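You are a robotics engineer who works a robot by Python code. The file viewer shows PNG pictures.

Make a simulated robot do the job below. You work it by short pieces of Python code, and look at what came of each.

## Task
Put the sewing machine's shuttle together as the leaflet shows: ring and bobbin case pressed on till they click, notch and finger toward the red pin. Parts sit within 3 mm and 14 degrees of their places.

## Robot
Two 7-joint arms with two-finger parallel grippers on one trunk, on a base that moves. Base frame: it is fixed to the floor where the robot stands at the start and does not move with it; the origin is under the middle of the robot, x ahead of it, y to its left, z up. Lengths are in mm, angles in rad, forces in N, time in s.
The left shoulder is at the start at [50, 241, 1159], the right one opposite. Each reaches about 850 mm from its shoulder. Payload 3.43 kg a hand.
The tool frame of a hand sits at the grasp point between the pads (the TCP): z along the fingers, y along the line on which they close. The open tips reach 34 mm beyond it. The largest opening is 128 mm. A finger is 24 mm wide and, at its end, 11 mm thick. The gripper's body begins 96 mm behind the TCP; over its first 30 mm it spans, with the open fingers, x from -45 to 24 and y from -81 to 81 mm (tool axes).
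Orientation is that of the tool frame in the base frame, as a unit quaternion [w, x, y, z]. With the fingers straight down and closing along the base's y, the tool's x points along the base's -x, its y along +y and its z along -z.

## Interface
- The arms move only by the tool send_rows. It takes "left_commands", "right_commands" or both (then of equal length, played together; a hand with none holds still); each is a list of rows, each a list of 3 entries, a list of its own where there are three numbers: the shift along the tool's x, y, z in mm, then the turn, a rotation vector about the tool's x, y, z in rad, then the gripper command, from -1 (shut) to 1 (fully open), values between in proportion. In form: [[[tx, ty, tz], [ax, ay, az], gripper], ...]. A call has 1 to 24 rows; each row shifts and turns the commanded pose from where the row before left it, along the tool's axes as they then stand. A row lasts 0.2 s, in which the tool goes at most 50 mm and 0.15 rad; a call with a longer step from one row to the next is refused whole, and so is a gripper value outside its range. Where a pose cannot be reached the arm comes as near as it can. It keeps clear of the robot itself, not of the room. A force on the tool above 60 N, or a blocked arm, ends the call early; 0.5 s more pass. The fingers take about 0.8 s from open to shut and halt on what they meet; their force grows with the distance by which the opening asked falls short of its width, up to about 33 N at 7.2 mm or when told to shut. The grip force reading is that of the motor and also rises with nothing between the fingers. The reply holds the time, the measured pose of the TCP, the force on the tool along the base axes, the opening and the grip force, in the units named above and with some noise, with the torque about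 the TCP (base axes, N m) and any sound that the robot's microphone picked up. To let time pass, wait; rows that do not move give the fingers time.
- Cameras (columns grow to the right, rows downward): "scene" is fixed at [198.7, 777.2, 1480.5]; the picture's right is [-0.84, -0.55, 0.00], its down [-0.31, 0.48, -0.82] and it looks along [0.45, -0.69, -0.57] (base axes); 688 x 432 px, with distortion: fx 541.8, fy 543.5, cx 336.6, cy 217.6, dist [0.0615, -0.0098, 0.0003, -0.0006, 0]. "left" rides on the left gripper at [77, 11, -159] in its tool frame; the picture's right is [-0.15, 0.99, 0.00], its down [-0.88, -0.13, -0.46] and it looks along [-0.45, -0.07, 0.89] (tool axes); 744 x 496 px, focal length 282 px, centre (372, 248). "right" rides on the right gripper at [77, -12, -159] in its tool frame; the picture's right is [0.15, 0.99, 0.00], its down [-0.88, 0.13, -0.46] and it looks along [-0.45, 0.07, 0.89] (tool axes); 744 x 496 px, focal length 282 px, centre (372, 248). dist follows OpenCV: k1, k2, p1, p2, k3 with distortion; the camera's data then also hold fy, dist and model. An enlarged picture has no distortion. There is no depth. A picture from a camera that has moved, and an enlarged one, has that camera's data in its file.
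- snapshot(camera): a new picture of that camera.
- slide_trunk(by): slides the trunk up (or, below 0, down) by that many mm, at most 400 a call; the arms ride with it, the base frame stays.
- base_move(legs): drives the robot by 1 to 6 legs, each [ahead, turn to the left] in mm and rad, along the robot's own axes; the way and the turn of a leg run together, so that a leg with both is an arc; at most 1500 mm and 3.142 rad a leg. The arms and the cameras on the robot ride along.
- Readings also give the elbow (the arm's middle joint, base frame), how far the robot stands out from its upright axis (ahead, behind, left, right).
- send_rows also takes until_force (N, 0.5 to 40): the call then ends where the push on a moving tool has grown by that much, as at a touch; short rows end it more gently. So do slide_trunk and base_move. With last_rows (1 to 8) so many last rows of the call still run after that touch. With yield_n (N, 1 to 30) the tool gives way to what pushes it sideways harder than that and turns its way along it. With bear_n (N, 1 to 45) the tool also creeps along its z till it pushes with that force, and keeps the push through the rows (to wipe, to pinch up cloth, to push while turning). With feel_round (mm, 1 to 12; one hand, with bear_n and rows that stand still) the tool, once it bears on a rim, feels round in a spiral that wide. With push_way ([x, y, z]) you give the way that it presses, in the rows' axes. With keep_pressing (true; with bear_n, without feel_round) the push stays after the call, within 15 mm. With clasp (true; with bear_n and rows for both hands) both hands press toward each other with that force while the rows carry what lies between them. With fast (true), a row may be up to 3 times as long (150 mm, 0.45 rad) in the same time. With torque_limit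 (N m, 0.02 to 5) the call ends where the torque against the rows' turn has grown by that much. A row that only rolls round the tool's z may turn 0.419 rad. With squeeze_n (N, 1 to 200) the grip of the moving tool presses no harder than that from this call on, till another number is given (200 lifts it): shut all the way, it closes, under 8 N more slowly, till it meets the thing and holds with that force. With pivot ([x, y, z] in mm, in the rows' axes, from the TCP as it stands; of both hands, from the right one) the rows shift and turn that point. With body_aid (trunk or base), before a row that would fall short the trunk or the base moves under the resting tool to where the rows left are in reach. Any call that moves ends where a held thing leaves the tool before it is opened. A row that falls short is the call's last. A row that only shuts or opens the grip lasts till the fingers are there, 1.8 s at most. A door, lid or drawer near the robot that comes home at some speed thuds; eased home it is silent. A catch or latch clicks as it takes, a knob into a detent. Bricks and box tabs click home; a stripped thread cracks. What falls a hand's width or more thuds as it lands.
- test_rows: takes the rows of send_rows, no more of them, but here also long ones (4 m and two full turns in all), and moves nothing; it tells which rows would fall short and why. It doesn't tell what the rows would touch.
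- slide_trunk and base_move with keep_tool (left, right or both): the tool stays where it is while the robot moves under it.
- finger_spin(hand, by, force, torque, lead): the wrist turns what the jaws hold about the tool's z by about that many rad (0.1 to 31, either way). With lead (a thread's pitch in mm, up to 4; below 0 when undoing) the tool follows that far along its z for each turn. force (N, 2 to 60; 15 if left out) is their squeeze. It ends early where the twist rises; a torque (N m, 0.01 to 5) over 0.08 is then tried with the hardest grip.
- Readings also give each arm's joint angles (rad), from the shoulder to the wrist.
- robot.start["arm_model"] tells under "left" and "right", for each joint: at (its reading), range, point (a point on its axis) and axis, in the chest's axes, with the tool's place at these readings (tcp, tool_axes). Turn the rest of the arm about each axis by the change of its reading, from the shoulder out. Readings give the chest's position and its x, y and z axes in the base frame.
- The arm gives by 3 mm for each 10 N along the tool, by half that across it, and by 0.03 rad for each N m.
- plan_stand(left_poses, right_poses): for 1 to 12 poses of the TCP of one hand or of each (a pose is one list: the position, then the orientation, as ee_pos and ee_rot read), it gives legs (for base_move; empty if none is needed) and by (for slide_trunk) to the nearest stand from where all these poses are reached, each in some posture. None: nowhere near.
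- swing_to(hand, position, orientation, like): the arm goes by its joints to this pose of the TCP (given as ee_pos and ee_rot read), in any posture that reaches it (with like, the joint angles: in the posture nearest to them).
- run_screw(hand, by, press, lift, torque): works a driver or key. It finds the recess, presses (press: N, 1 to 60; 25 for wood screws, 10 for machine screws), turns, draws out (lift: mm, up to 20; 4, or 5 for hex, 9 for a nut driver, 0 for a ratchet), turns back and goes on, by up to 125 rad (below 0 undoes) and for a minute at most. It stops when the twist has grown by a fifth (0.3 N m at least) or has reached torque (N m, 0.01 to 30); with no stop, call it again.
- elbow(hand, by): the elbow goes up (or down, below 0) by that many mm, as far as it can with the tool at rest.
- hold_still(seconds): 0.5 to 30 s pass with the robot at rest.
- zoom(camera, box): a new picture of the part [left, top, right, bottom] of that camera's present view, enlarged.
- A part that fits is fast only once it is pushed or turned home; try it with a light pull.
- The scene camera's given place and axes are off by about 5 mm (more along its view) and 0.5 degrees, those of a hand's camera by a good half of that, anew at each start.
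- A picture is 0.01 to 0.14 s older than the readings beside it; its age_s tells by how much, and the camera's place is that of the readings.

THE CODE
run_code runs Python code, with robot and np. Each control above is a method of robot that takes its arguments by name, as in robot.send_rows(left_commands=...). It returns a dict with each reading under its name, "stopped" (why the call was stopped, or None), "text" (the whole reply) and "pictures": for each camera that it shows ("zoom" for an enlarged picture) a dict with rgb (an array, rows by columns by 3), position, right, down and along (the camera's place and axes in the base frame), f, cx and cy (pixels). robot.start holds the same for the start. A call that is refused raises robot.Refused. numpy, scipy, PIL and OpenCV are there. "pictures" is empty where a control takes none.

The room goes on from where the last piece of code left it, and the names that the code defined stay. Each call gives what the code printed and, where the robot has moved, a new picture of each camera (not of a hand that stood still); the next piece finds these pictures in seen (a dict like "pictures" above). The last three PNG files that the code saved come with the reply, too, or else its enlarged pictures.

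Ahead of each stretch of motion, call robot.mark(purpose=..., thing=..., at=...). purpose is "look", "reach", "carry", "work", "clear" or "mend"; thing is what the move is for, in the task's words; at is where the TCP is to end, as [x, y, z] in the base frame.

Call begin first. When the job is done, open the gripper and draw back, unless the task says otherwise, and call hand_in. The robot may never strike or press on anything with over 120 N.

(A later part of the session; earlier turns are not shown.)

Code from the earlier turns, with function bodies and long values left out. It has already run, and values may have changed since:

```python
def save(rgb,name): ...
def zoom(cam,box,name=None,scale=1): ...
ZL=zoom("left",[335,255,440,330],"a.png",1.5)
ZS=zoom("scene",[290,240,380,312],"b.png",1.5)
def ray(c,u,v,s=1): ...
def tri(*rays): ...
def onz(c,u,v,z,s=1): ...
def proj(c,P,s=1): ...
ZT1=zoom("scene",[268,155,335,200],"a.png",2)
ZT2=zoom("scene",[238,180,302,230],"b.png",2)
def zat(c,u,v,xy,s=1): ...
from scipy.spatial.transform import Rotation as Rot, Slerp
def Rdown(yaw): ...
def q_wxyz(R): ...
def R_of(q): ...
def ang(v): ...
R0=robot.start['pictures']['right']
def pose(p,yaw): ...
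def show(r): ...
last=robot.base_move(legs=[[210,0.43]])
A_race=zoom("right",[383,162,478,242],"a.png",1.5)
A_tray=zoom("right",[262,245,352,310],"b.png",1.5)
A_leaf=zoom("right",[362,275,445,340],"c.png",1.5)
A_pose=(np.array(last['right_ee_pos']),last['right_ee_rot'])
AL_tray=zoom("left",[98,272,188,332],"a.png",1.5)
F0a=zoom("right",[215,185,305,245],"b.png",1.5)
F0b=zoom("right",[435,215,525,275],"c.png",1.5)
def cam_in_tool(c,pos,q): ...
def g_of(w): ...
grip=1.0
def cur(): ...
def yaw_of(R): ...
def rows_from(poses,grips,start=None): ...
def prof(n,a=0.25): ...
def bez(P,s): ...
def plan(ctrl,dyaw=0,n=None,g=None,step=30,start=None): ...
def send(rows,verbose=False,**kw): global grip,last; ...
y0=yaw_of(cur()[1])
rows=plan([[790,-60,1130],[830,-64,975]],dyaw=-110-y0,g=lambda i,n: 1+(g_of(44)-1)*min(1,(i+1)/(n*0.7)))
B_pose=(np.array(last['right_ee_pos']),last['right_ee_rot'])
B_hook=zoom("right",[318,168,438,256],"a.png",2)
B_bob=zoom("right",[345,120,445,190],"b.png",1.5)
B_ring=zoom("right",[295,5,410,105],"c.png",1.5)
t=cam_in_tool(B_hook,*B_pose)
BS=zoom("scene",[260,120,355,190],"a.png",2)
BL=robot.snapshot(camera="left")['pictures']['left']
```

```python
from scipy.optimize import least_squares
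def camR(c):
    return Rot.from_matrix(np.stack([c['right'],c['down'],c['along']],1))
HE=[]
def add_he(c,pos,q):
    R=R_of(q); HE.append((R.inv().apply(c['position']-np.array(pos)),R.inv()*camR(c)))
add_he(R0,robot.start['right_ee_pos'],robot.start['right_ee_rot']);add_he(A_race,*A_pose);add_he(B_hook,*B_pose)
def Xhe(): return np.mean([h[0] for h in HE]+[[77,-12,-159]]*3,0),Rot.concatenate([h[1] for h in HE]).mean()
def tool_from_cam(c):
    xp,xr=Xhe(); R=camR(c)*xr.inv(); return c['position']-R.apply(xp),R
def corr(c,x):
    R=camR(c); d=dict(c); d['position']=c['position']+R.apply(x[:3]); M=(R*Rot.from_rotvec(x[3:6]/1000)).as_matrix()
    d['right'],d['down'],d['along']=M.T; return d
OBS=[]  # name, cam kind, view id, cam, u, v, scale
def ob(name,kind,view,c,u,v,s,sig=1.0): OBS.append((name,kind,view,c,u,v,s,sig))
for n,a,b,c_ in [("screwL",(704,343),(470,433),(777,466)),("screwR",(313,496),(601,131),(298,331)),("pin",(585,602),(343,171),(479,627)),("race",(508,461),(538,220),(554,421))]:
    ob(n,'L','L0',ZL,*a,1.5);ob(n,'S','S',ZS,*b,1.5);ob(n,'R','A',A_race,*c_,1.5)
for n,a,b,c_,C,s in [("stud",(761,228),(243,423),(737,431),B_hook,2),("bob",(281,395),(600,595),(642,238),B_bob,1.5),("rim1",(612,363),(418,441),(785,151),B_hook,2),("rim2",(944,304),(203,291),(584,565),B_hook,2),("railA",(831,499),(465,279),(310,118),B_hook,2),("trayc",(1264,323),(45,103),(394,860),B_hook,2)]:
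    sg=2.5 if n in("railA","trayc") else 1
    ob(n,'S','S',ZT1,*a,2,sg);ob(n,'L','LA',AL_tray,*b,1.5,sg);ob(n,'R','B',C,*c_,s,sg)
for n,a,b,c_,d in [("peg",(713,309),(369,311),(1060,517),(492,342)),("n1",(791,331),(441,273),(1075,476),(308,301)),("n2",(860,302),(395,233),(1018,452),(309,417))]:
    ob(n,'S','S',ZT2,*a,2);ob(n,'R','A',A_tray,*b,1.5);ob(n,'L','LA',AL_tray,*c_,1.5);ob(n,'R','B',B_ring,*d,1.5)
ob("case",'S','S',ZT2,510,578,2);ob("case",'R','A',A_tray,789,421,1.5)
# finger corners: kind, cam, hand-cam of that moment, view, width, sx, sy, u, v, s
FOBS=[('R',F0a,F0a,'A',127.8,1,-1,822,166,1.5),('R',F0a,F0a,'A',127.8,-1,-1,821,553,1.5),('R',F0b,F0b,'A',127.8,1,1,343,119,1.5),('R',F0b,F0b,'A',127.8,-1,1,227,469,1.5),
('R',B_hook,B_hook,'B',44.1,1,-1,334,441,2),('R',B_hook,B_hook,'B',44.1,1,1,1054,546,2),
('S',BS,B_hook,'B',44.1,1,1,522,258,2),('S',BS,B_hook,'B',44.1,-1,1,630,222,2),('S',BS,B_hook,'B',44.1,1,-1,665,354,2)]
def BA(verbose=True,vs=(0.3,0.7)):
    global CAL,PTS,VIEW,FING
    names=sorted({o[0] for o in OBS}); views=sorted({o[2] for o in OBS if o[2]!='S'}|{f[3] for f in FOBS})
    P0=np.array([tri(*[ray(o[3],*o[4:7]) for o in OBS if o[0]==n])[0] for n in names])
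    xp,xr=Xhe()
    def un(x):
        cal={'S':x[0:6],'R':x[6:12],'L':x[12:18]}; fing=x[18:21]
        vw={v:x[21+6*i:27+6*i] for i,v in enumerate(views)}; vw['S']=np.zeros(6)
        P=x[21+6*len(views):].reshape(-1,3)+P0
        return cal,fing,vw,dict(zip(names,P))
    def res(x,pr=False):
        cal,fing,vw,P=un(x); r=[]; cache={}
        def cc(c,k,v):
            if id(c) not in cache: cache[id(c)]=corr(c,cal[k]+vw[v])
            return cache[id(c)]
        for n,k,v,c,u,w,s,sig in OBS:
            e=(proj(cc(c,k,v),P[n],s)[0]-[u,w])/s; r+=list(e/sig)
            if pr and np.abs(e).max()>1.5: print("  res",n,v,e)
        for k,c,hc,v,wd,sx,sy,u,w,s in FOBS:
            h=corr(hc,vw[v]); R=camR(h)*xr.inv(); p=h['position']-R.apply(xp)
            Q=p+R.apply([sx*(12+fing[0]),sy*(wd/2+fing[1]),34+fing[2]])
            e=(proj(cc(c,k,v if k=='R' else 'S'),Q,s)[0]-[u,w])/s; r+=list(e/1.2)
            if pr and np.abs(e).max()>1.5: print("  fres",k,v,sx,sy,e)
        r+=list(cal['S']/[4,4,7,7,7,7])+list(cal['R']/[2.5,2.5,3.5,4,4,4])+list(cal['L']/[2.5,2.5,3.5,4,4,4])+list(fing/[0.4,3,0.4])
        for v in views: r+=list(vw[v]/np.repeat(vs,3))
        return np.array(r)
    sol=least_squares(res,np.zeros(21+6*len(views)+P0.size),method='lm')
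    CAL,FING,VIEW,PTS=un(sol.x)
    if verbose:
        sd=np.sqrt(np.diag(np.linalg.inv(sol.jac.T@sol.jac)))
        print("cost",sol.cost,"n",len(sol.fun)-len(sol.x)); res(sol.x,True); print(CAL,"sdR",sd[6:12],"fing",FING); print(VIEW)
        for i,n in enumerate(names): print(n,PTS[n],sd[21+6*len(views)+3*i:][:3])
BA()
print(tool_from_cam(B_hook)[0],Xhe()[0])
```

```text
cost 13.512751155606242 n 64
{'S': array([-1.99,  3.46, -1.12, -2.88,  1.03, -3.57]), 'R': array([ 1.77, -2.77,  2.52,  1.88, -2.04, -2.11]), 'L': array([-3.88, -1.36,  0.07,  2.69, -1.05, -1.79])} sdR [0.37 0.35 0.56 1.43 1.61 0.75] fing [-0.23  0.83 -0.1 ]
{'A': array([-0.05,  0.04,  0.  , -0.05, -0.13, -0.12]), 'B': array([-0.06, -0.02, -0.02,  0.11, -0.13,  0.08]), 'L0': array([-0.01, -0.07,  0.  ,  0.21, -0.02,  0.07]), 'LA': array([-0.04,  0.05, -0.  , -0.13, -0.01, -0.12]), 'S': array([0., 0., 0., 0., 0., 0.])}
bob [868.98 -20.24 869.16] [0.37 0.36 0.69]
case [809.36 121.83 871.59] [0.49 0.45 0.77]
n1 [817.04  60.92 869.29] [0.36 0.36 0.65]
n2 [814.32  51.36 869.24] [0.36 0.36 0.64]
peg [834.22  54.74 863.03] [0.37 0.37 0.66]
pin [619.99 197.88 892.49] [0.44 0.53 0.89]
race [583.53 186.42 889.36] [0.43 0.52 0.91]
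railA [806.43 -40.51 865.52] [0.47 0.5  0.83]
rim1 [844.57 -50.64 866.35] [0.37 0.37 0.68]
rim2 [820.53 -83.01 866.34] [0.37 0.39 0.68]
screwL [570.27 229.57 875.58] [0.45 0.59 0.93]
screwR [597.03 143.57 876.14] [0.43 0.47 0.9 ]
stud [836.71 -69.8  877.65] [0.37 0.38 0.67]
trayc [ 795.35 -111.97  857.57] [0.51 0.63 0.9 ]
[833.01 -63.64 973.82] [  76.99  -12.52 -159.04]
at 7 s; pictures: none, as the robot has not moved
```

```python
def CR(c,v=None): return corr(c,CAL['R']+(VIEW[v] if v else 0))
def CS(c): return corr(c,CAL['S'])
def CL(c): return corr(c,CAL['L']+VIEW['LA'])
rc=PTS['race']
for uv in [(593,303),(583,333),(500,532),(512,512)]:
    p=onz(CR(A_race),*uv,888,1.5); print(p,ang(p-rc),np.linalg.norm((p-rc)[:2]))
print("drv end",tri(ray(CR(A_race),583,333,1.5),ray(CS(ZS),628,236,1.5)),tri(ray(CR(A_race),512,512,1.5),ray(CS(ZS),453,203,1.5)))
print("drv low",tri(ray(CR(A_race),516,480,1.5),ray(CS(ZS),472,230,1.5)))
print("pin dir",ang(PTS['pin']-rc),ang(PTS['screwL']-PTS['screwR'])-90)
def cur():
    c=robot.snapshot(camera="right")['pictures']['right']; return tool_from_cam(c)
p,R=cur(); print(p,yaw_of(R),R.as_matrix()[:,2]*1000)
tgt=np.array([836.7,-69.8,903.0])
rows=plan([tgt+[0,0,35],tgt],dyaw=0,n=6,g=g_of(20))
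robot.mark(purpose="reach",thing="shuttle hook",at=list(tgt))
send(rows)
def where():
    p,R=cur(); print(" by cam:",p,"yaw %.2f"%yaw_of(R),R.as_matrix()[:2,2]*1000); return p,R
where()
C_hook=zoom("right",[318,180,438,260],"a.png",2); add_he(C_hook,last['right_ee_pos'],last['right_ee_rot'])
CSs=zoom("scene",[268,150,335,195],"b.png",2)
```

```text
[563.53 179.31 888.  ] -160.42322760733984 21.223087851981365
[568.53 181.17 888.  ] -160.72603523297394 15.895242460818416
[604.64 191.61 888.  ] 13.829501981636998 21.738466831187488
[600.54 191.06 888.  ] 15.281033440337577 17.63255628794817
drv end (array([567.97, 180.67, 888.9 ]), [0.46, 0.46]) (array([600.18, 190.64, 888.93]), [0.17, 0.17])
drv low (array([596.38, 189.68, 883.36]), [0.02, 0.02])
pin dir 17.45982342649996 17.280042234691365
[833.01 -63.64 973.82] -110.01251077958405 [  -4.42   -1.33 -999.99]
stopped: None | t 8.3
 pos [834.1 -70.1 904.3] yaw -109.95 zaxis [    2.1     3.9 -1000. ] w 20.1 gf 0.0
 F [0.3 1.2 0.2] T [ 0.    0.04 -0.03] q [ 1.82  0.93 -2.01  1.42 -1.39  1.36 -0.34] elbow [ 631.4 -283.6 1200. ] chest [207.2, 44.9, 1158.5]
 extra: ["right joints allow a turn about the tool's z of: [3.316, -2.618]"]
 by cam: [836.34 -73.07 904.28] yaw -110.11 [0.99 3.38]
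at 8 s; pictures: scene, right, a.png, b.png
```

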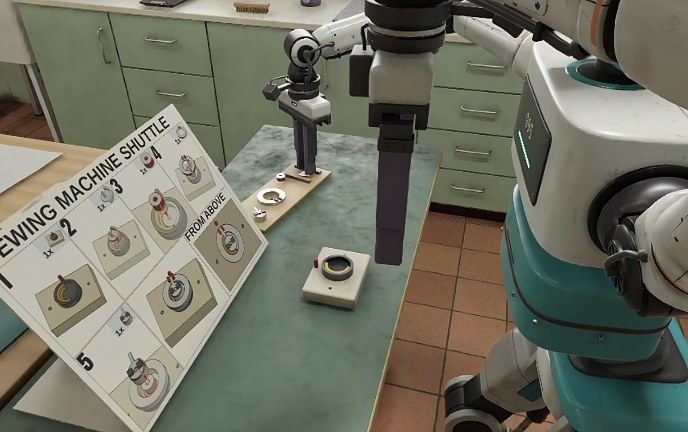

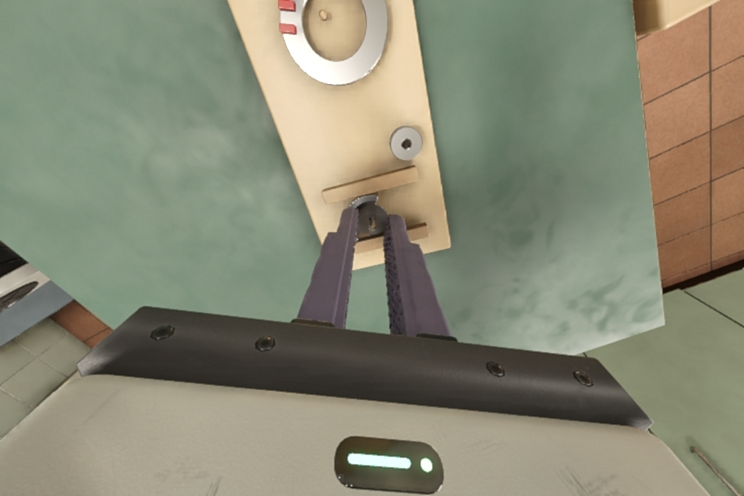

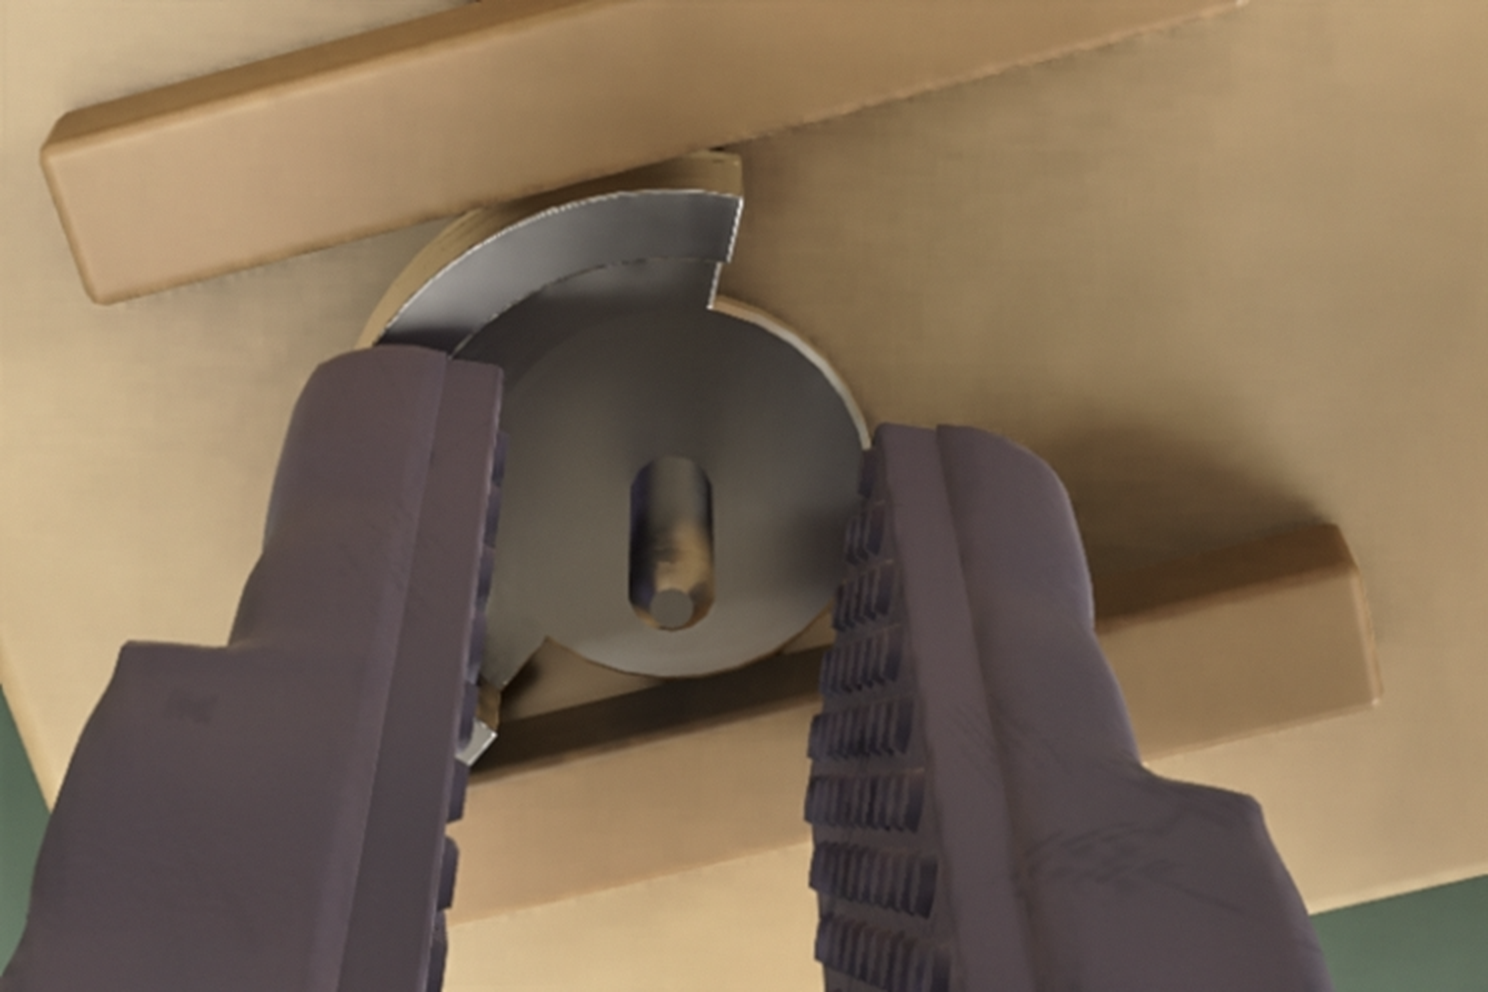

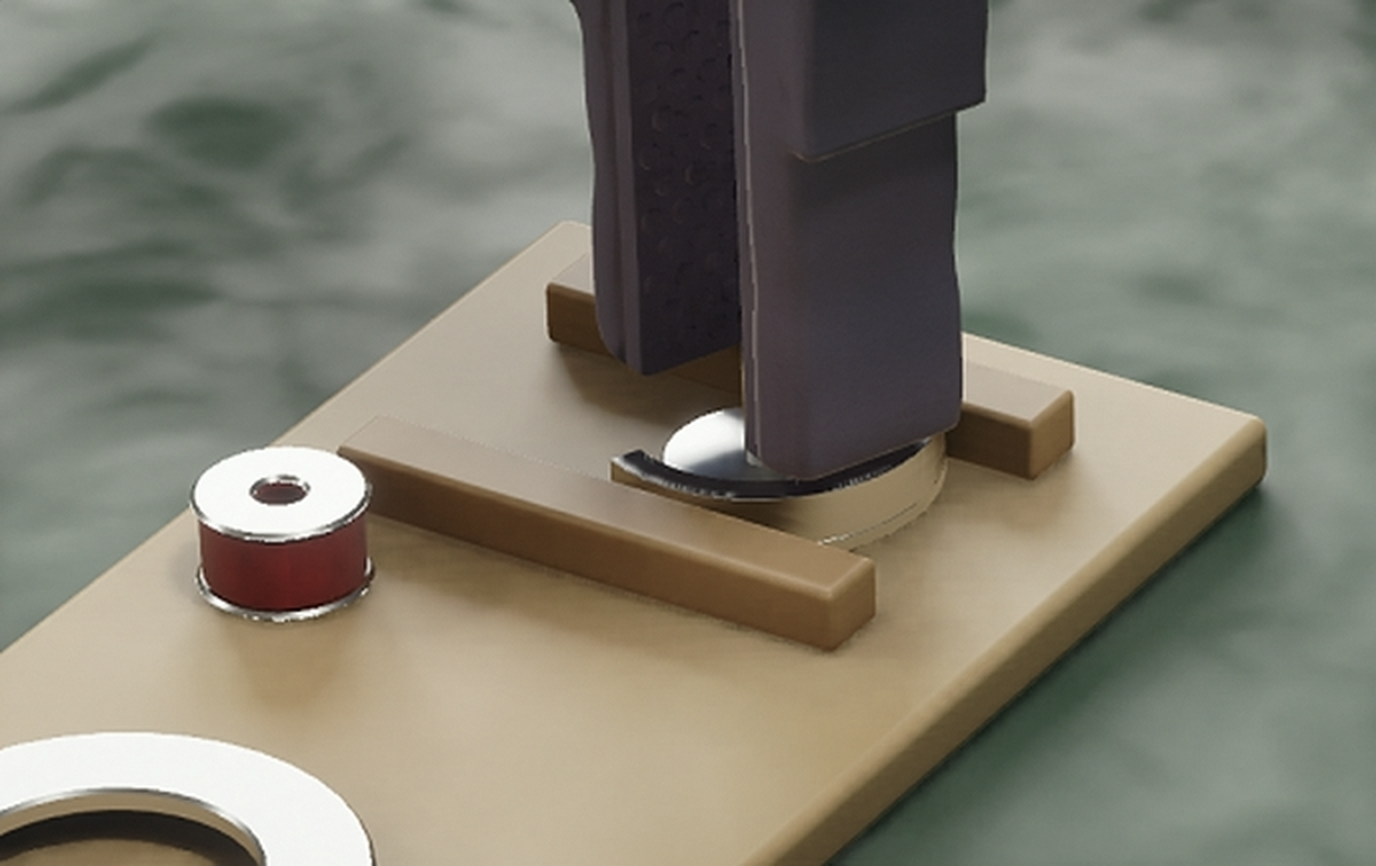

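```python
C_pose=(np.array(last['right_ee_pos']),last['right_ee_rot'])
C_bob=zoom("right",[360,115,450,175],"a.png",1.5)
C_ring=zoom("right",[270,0,400,90],"b.png",1.5)
for i in range(3):
    c=robot.snapshot(camera="right")['pictures']['right']; print(c['position'],c['along']*1000)
print(C_hook['position'],last['pictures']['right']['position'] if 'right' in last['pictures'] else None, seen['right']['position'])
for h in HE: print(h[0],(Xhe()[1].inv()*h[1]).as_rotvec()*1000)
print(proj(CR(C_hook),[PTS['stud'],PTS['rim1'],PTS['railA']],2))
print(proj(CR(C_bob),[PTS['bob']],1.5),proj(CR(C_ring),[PTS['peg'],PTS['n1'],PTS['n2']],1.5))
AM=robot.start['arm_model']['right']
def fk(r):
    q=np.array(r['right_joint angles']); R=Rot.identity(); t=np.zeros(3)
    for i in range(7):
        Ri=Rot.from_rotvec(np.array(AM['axis'][i])/np.linalg.norm(AM['axis'][i])*(q[i]-AM['at'][i])); pi=np.array(AM['point'][i])
        t=t+R.apply(pi-Ri.apply(pi)); R=R*Ri
    C=np.array(r['chest axes']).T
    return np.array(r['chest position'])+C@(t+R.apply(AM['tcp'])), C@R.apply(AM['tool_axes'][2])*1000
print(fk(last),fk(robot.start))
print(robot.test_rows(right_commands=[[[0,0,0],[0,0,0],grip]]).keys())
```

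```text
[ 850.9    3.  1063.6] [ -90.1 -443.1 -891.9]
[ 850.9    3.  1063.6] [ -90.1 -443.1 -891.9]
[ 850.9    3.  1063.6] [ -90.1 -443.1 -891.9]
[ 850.9    3.  1063.6] None [ 850.9    3.  1063.6]
[  77.9  -13.3 -160.5] [ 1.07 -0.41  0.63]
[  76.64  -12.53 -159.06] [ 1.35 -0.16 -1.91]
[  76.43  -13.28 -157.7 ] [-1.84  2.21 -0.28]
[  75.15   -9.05 -158.98] [-0.58 -1.64  1.56]
[[656.26 580.57]
 [725.01 170.26]
 [ 27.2  126.42]]
[[556.72 329.91]] [[440.82  97.9 ]
 [137.56  16.8 ]
 [147.48 211.28]]
(array([835.31, -71.39, 903.58]), array([    1.75,     1.54, -1000.  ])) (array([ 349.53, -131.27, 1163.94]), array([   -0.15,    -0.79, -1000.  ]))
dict_keys(['stopped', 'text', 'every row is in reach', 'pictures'])
at 8 s; pictures: scene, a.png, b.png
```

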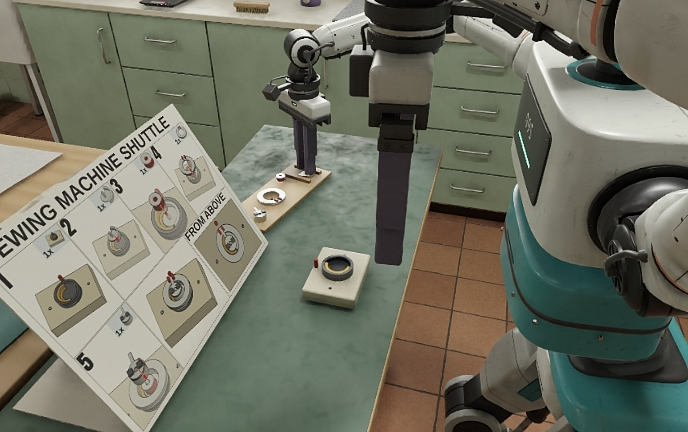

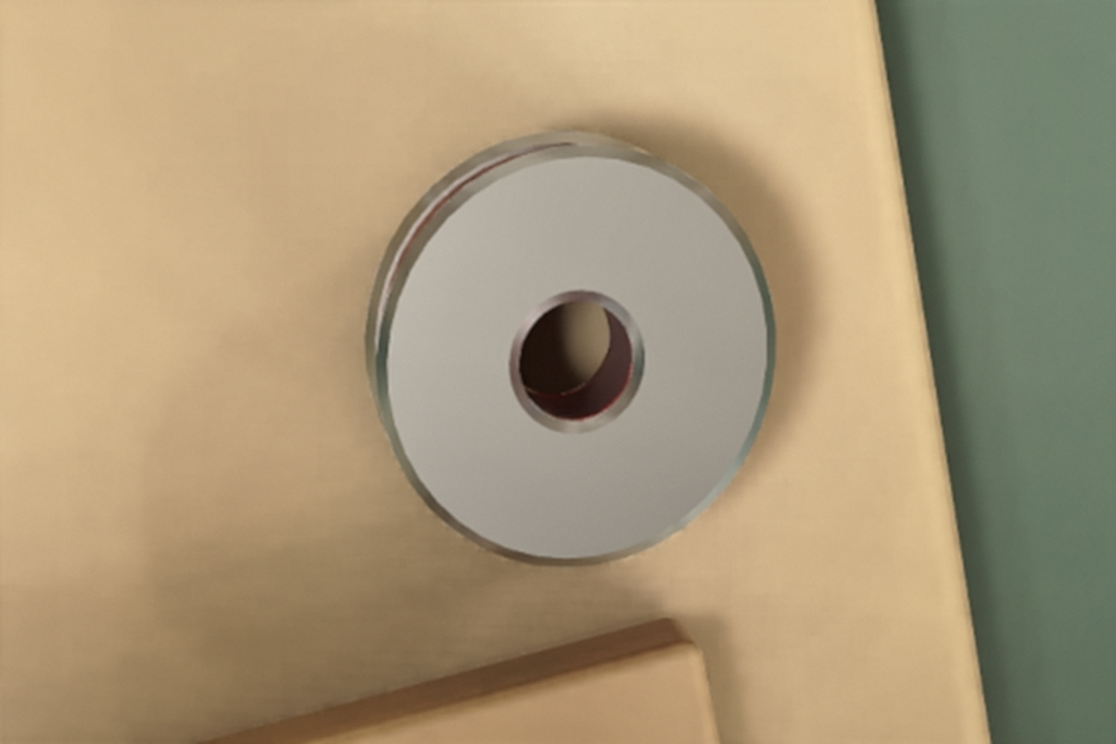

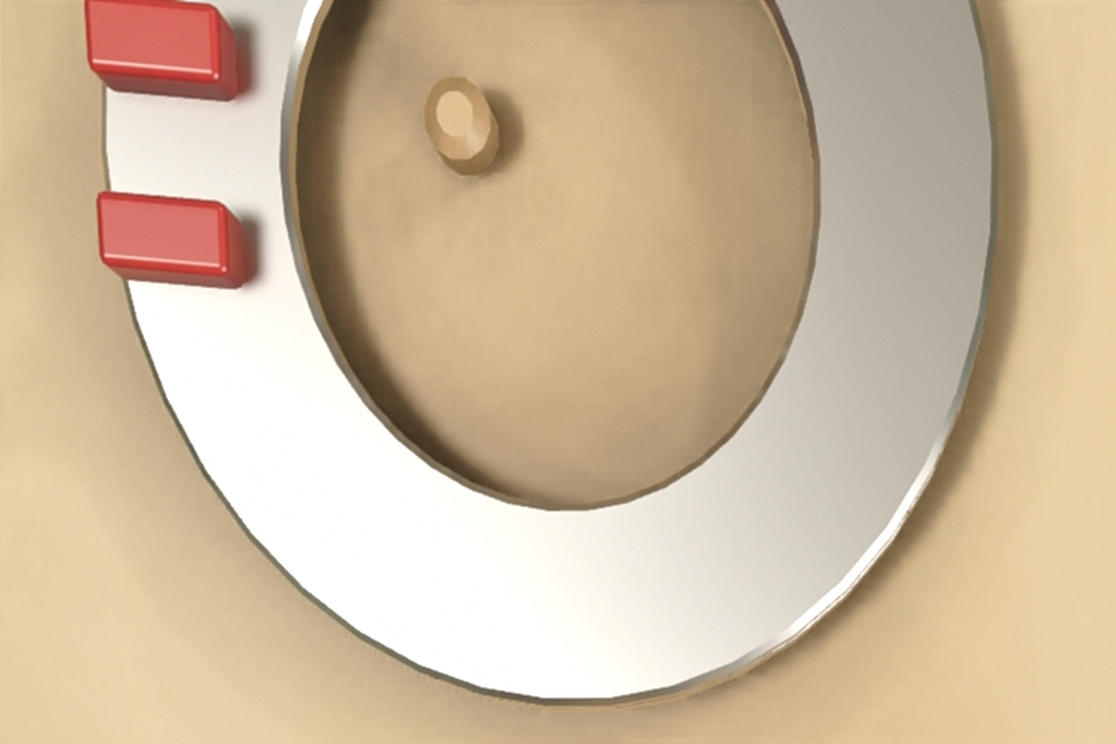

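```python
XP=np.array([77.0,-11.7,-159.0]); XR=Rot.concatenate([h[1] for h in HE]).mean()
def Xhe(): return XP,XR
def fkpose(r):
    q=np.array(r['right_joint angles']); R=Rot.identity(); t=np.zeros(3)
    for i in range(7):
        Ri=Rot.from_rotvec(np.array(AM['axis'][i])/np.linalg.norm(AM['axis'][i])*(q[i]-AM['at'][i])); pi=np.array(AM['point'][i])
        t=t+R.apply(pi-Ri.apply(pi)); R=R*Ri
    C=Rot.from_matrix(np.array(r['chest axes']).T)
    return np.array(r['chest position'])+C.apply(t+R.apply(AM['tcp'])), C*R*Rot.from_matrix(np.array(AM['tool_axes']).T)
def fuse(L,w=None): return np.average([l[0] for l in L],0,weights=w),Rot.concatenate([l[1] for l in L]).mean(weights=w)
def repose(c,pose):
    p,R=pose; c['position']=p+R.apply(XP); c['right'],c['down'],c['along']=(R*XR).as_matrix().T; return c
rA={'right_joint angles':[1.944,0.576,-1.19,1.847,-1.063,2.011,-1.691],'chest position':[206.7,44.7,1158.6],'chest axes':[[0.9079,0.4191,0.0002],[-0.4191,0.9079,0.0],[-0.0002,-0.0001,1.0]]}
PA=fuse([(A_pose[0],R_of(A_pose[1])),tool_from_cam(A_race),fkpose(rA)]); print(A_pose[0],tool_from_cam(A_race)[0],fkpose(rA)[0])
PB=fuse([(B_pose[0],R_of(B_pose[1])),tool_from_cam(B_hook)])
def cur(pr=False):
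    c=robot.snapshot(camera="right")['pictures']['right']
    L=[(np.array(last['right_ee_pos']),R_of(last['right_ee_rot'])),tool_from_cam(c),fkpose(last)]
    if pr:
        for l in L: print("   ",l[0],"%.2f"%yaw_of(l[1]),l[1].as_matrix()[:2,2]*1000)
    return fuse(L,[1,1,1.5])
PC=cur(True)
for c in (A_race,A_tray,A_leaf,F0a,F0b): repose(c,PA)
for c in (B_hook,B_bob,B_ring): repose(c,PB)
for c in (C_hook,C_bob,C_ring): repose(c,PC)
def rz(box,name=None,scale=1.5): return repose(zoom("right",box,name,scale),cur())
ob("stud",'R','C',C_hook,671,608,2);ob("rim1",'R','C',C_hook,742,197,2);ob("railA",'R','C',C_hook,43,155,2,2.5);ob("bob",'R','C',C_bob,577,361,1.5)
ob("peg",'R','C',C_ring,455,114,1.5,1.5);ob("n1",'R','C',C_ring,153,35,1.5,2);ob("n2",'R','C',C_ring,162,230,1.5,2)
FOBS+=[('R',C_hook,C_hook,'C',20.05,1,-1,503,367,2),('R',C_hook,C_hook,'C',20.05,1,1,877,422,2),('S',CSs,C_hook,'C',20.05,1,1,644,376,2),('S',CSs,C_hook,'C',20.05,1,-1,746,453,2)]
BA(vs=(0.7,1.2))
def vtool(c,v): return tool_from_cam(corr(c,VIEW[v]))
p,R=vtool(C_hook,'C'); print(p,yaw_of(R),R.as_matrix()[:2,2]*1000,"stud in tool",R.inv().apply(PTS['stud']-p),"rim",R.inv().apply(PTS['rim1']-p))
```

```text
[ 577.8   72.2 1164.7] [ 578.31   71.45 1164.65] [ 577.92   71.62 1164.91]
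    [834.1 -70.1 904.3] -109.95 [2.13 3.93]
    [835.67 -72.78 904.31] -110.07 [1.28 3.52]
    [835.34 -71.4  903.58] -110.02 [1.75 1.54]
cost 14.911122708856237 n 86
  fres R A 1 1 [-1.68 -0.94]
{'S': array([-1.86,  3.47, -0.31, -2.41,  0.9 , -2.83]), 'R': array([ 1.06, -2.92,  2.6 ,  1.81, -1.88, -2.68]), 'L': array([-3.88, -1.01, -0.01,  2.32, -0.92, -1.14])} sdR [0.42 0.45 0.47 2.01 1.89 0.77] fing [-0.24  0.78 -0.1 ]
{'A': array([ 0.04,  0.24,  0.07, -0.2 ,  0.13, -0.35]), 'B': array([-0.33,  0.26,  0.01,  0.02, -0.37,  0.31]), 'C': array([ 0.13, -0.18, -0.05,  0.12,  0.03, -0.04]), 'L0': array([-0.02, -0.19, -0.01,  0.31, -0.  ,  0.17]), 'LA': array([-0.28,  0.11,  0.01, -0.1 , -0.08, -0.27]), 'S': array([0., 0., 0., 0., 0., 0.])}
bob [868.52 -19.95 870.12] [0.51 0.5  0.72]
case [809.05 121.94 872.5 ] [0.61 0.56 0.81]
n1 [816.7   61.14 870.23] [0.52 0.49 0.71]
n2 [813.97  51.6  870.19] [0.51 0.49 0.7 ]
peg [833.81  55.01 864.05] [0.52 0.5  0.72]
pin [620.02 197.84 893.11] [0.58 0.63 0.93]
race [583.62 186.38 889.93] [0.58 0.63 0.96]
railA [806.09 -40.21 866.42] [0.54 0.54 0.83]
rim1 [844.17 -50.22 867.3 ] [0.51 0.5  0.71]
rim2 [820.12 -82.57 867.28] [0.52 0.53 0.72]
screwL [570.37 229.51 876.18] [0.61 0.69 0.98]
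screwR [597.11 143.57 876.72] [0.58 0.59 0.96]
stud [836.26 -69.32 878.6 ] [0.51 0.51 0.7 ]
trayc [ 794.96 -111.47  858.51] [0.63 0.73 0.93]
[835.25 -71.25 903.95] -110.01147362748078 [1.75 2.9 ] stud in tool [ 2.07  0.27 25.36] rim [22.69  1.16 36.73]
at 8 s; pictures: none, as the robot has not moved
```

```python
send([[[1.2,0.2,0.7],[0,0,0],grip],[[0.8,0.1,0.5],[0,0,0],grip],[[0,0,0],[0,0,0],-1]],squeeze_n=20)
D_hook=rz([318,180,438,260],"a.png",2); cur(True)
DS=zoom("scene",[268,150,335,195],"b.png",2)
```

```text
stopped: None | t 9.7
 pos [836.2 -67.4 905.2] yaw -110.04 zaxis [    2.8    -0.5 -1000. ] w 3.6 gf 32.8
 F [0.2 0.2 0.5] T [0.01 0.03 0.04] q [ 1.81  0.92 -2.01  1.42 -1.39  1.36 -0.34] elbow [ 631.3 -279.4 1198.1] chest [207.2, 44.8, 1158.5]
 extra: ["right joints allow a turn about the tool's z of: [3.316, -2.618]"]
    [836.2 -67.4 905.2] -110.04 [ 2.79 -0.49]
    [836.74 -68.89 903.95] -110.04 [ 4.58 -0.29]
    [836.39 -68.66 903.79] -109.98 [ 4.67 -0.64]
at 10 s; pictures: scene, right, a.png, b.png
```

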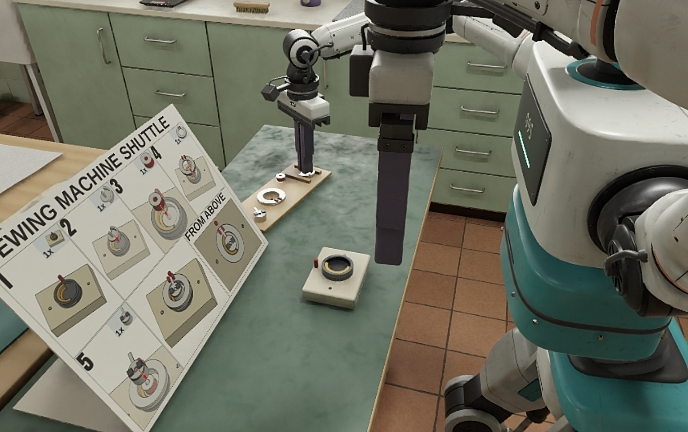

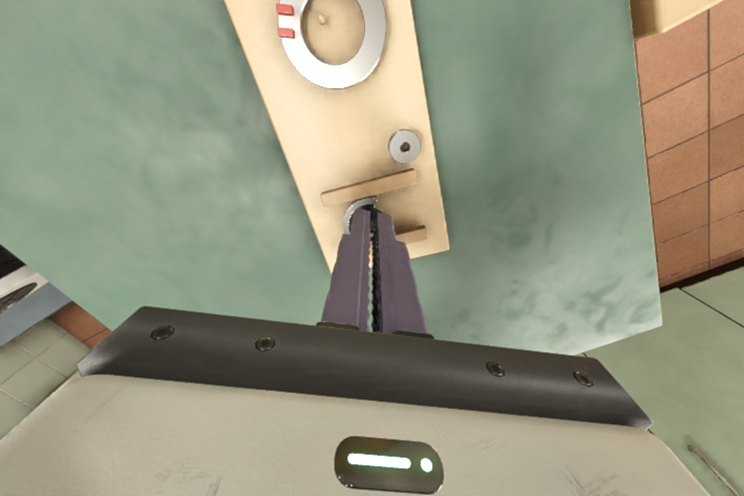

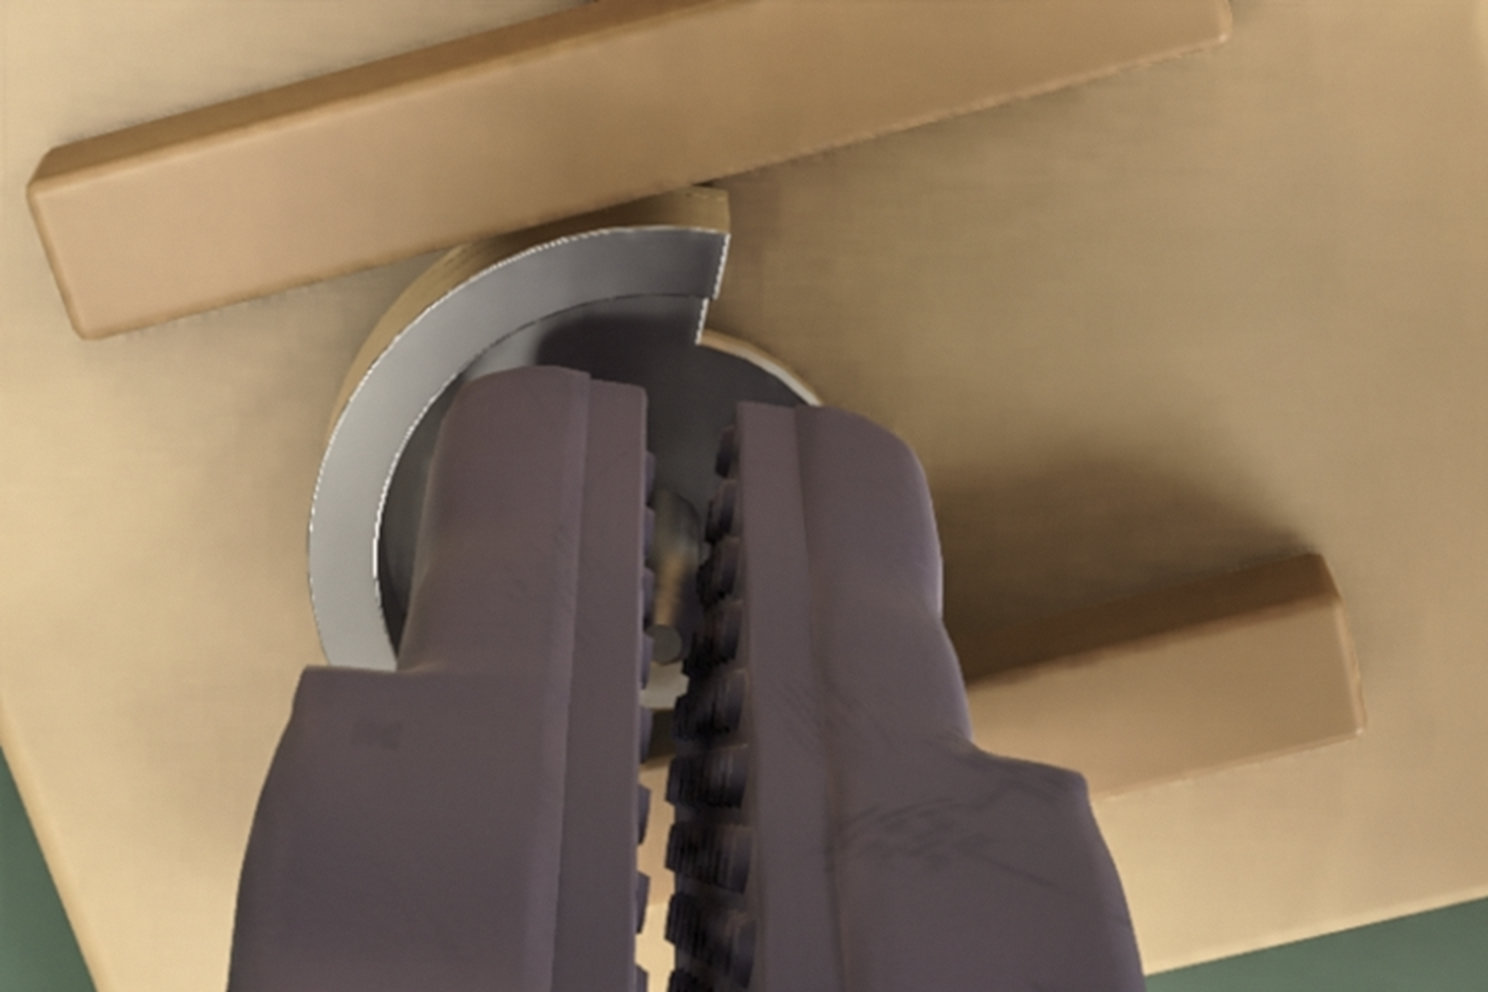

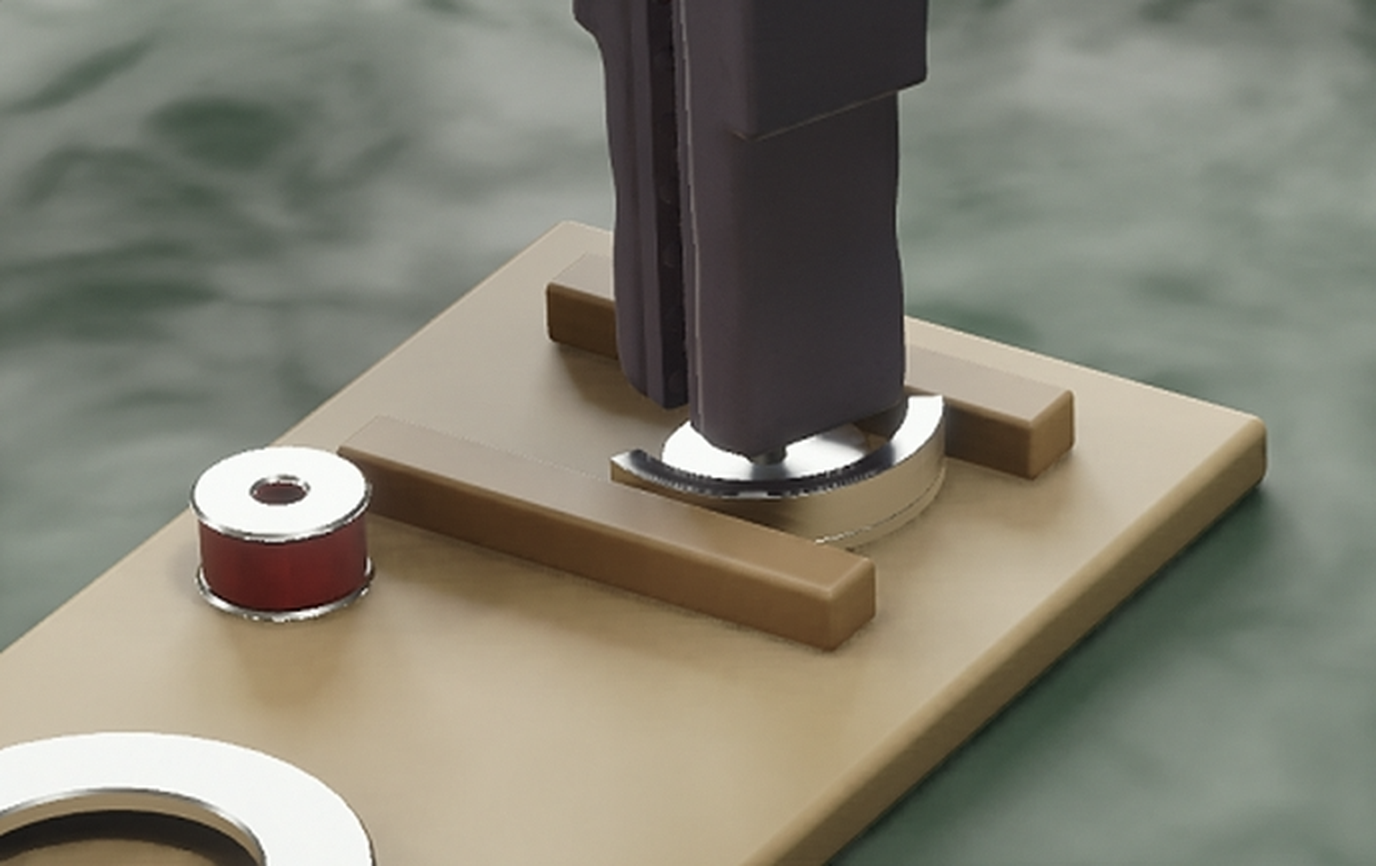

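```python
p,R=cur(); rc=PTS['race']
tgt=np.array([rc[0],rc[1],947.0])
rows=plan([p+[0,0,110],tgt+[0,0,70],tgt],dyaw=143.7,n=24)
# begin with a straight lift out of the rails
pre=[[[0,0,-4],[0,0,0],grip],[[0,0,-10],[0,0,0],grip]]
p1=p+R.apply([0,0,-14])
rows=pre+plan([p1+[0,0,80],tgt+[0,0,60],tgt],dyaw=143.7,n=22,start=(p1,R))
print(max(np.linalg.norm(r[1]) for r in rows)); t=robot.test_rows(right_commands=rows)['text']; print(t)
if 'every row is in reach' in t:
    robot.mark(purpose="carry",thing="shuttle hook",at=[rc[0],rc[1],926])
    send(rows); cur(True)
    E_race=rz([295,155,455,265],"a.png",2)
    ES=zoom("scene",[295,228,380,292],"b.png",2)
```

```text
0.14220864821898616
every row is in reach
stopped: None | t 15.0
 pos [580.1 186.  945.6] yaw 33.72 zaxis [   -1.2     3.8 -1000. ] w 3.6 gf 20.5
 F [-0.3 -0.6  0.4] T [-0.01  0.02 -0.02] q [ 1.81  0.33 -1.77  1.81 -1.37  1.4  -1.85] elbow [ 652.5 -103.  1229.6] chest [207.2, 45.0, 1158.2]
 extra: ["right joints allow a turn about the tool's z of: [5.411, -1.047]"]
    [580.1 186.  945.6] 33.72 [-1.16  3.83]
    [579.14 183.82 945.72] 33.64 [1.97 2.02]
    [580.17 185.51 944.84] 33.70 [-1.04  4.18]
at 15 s; pictures: scene, right, a.png, b.png
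```

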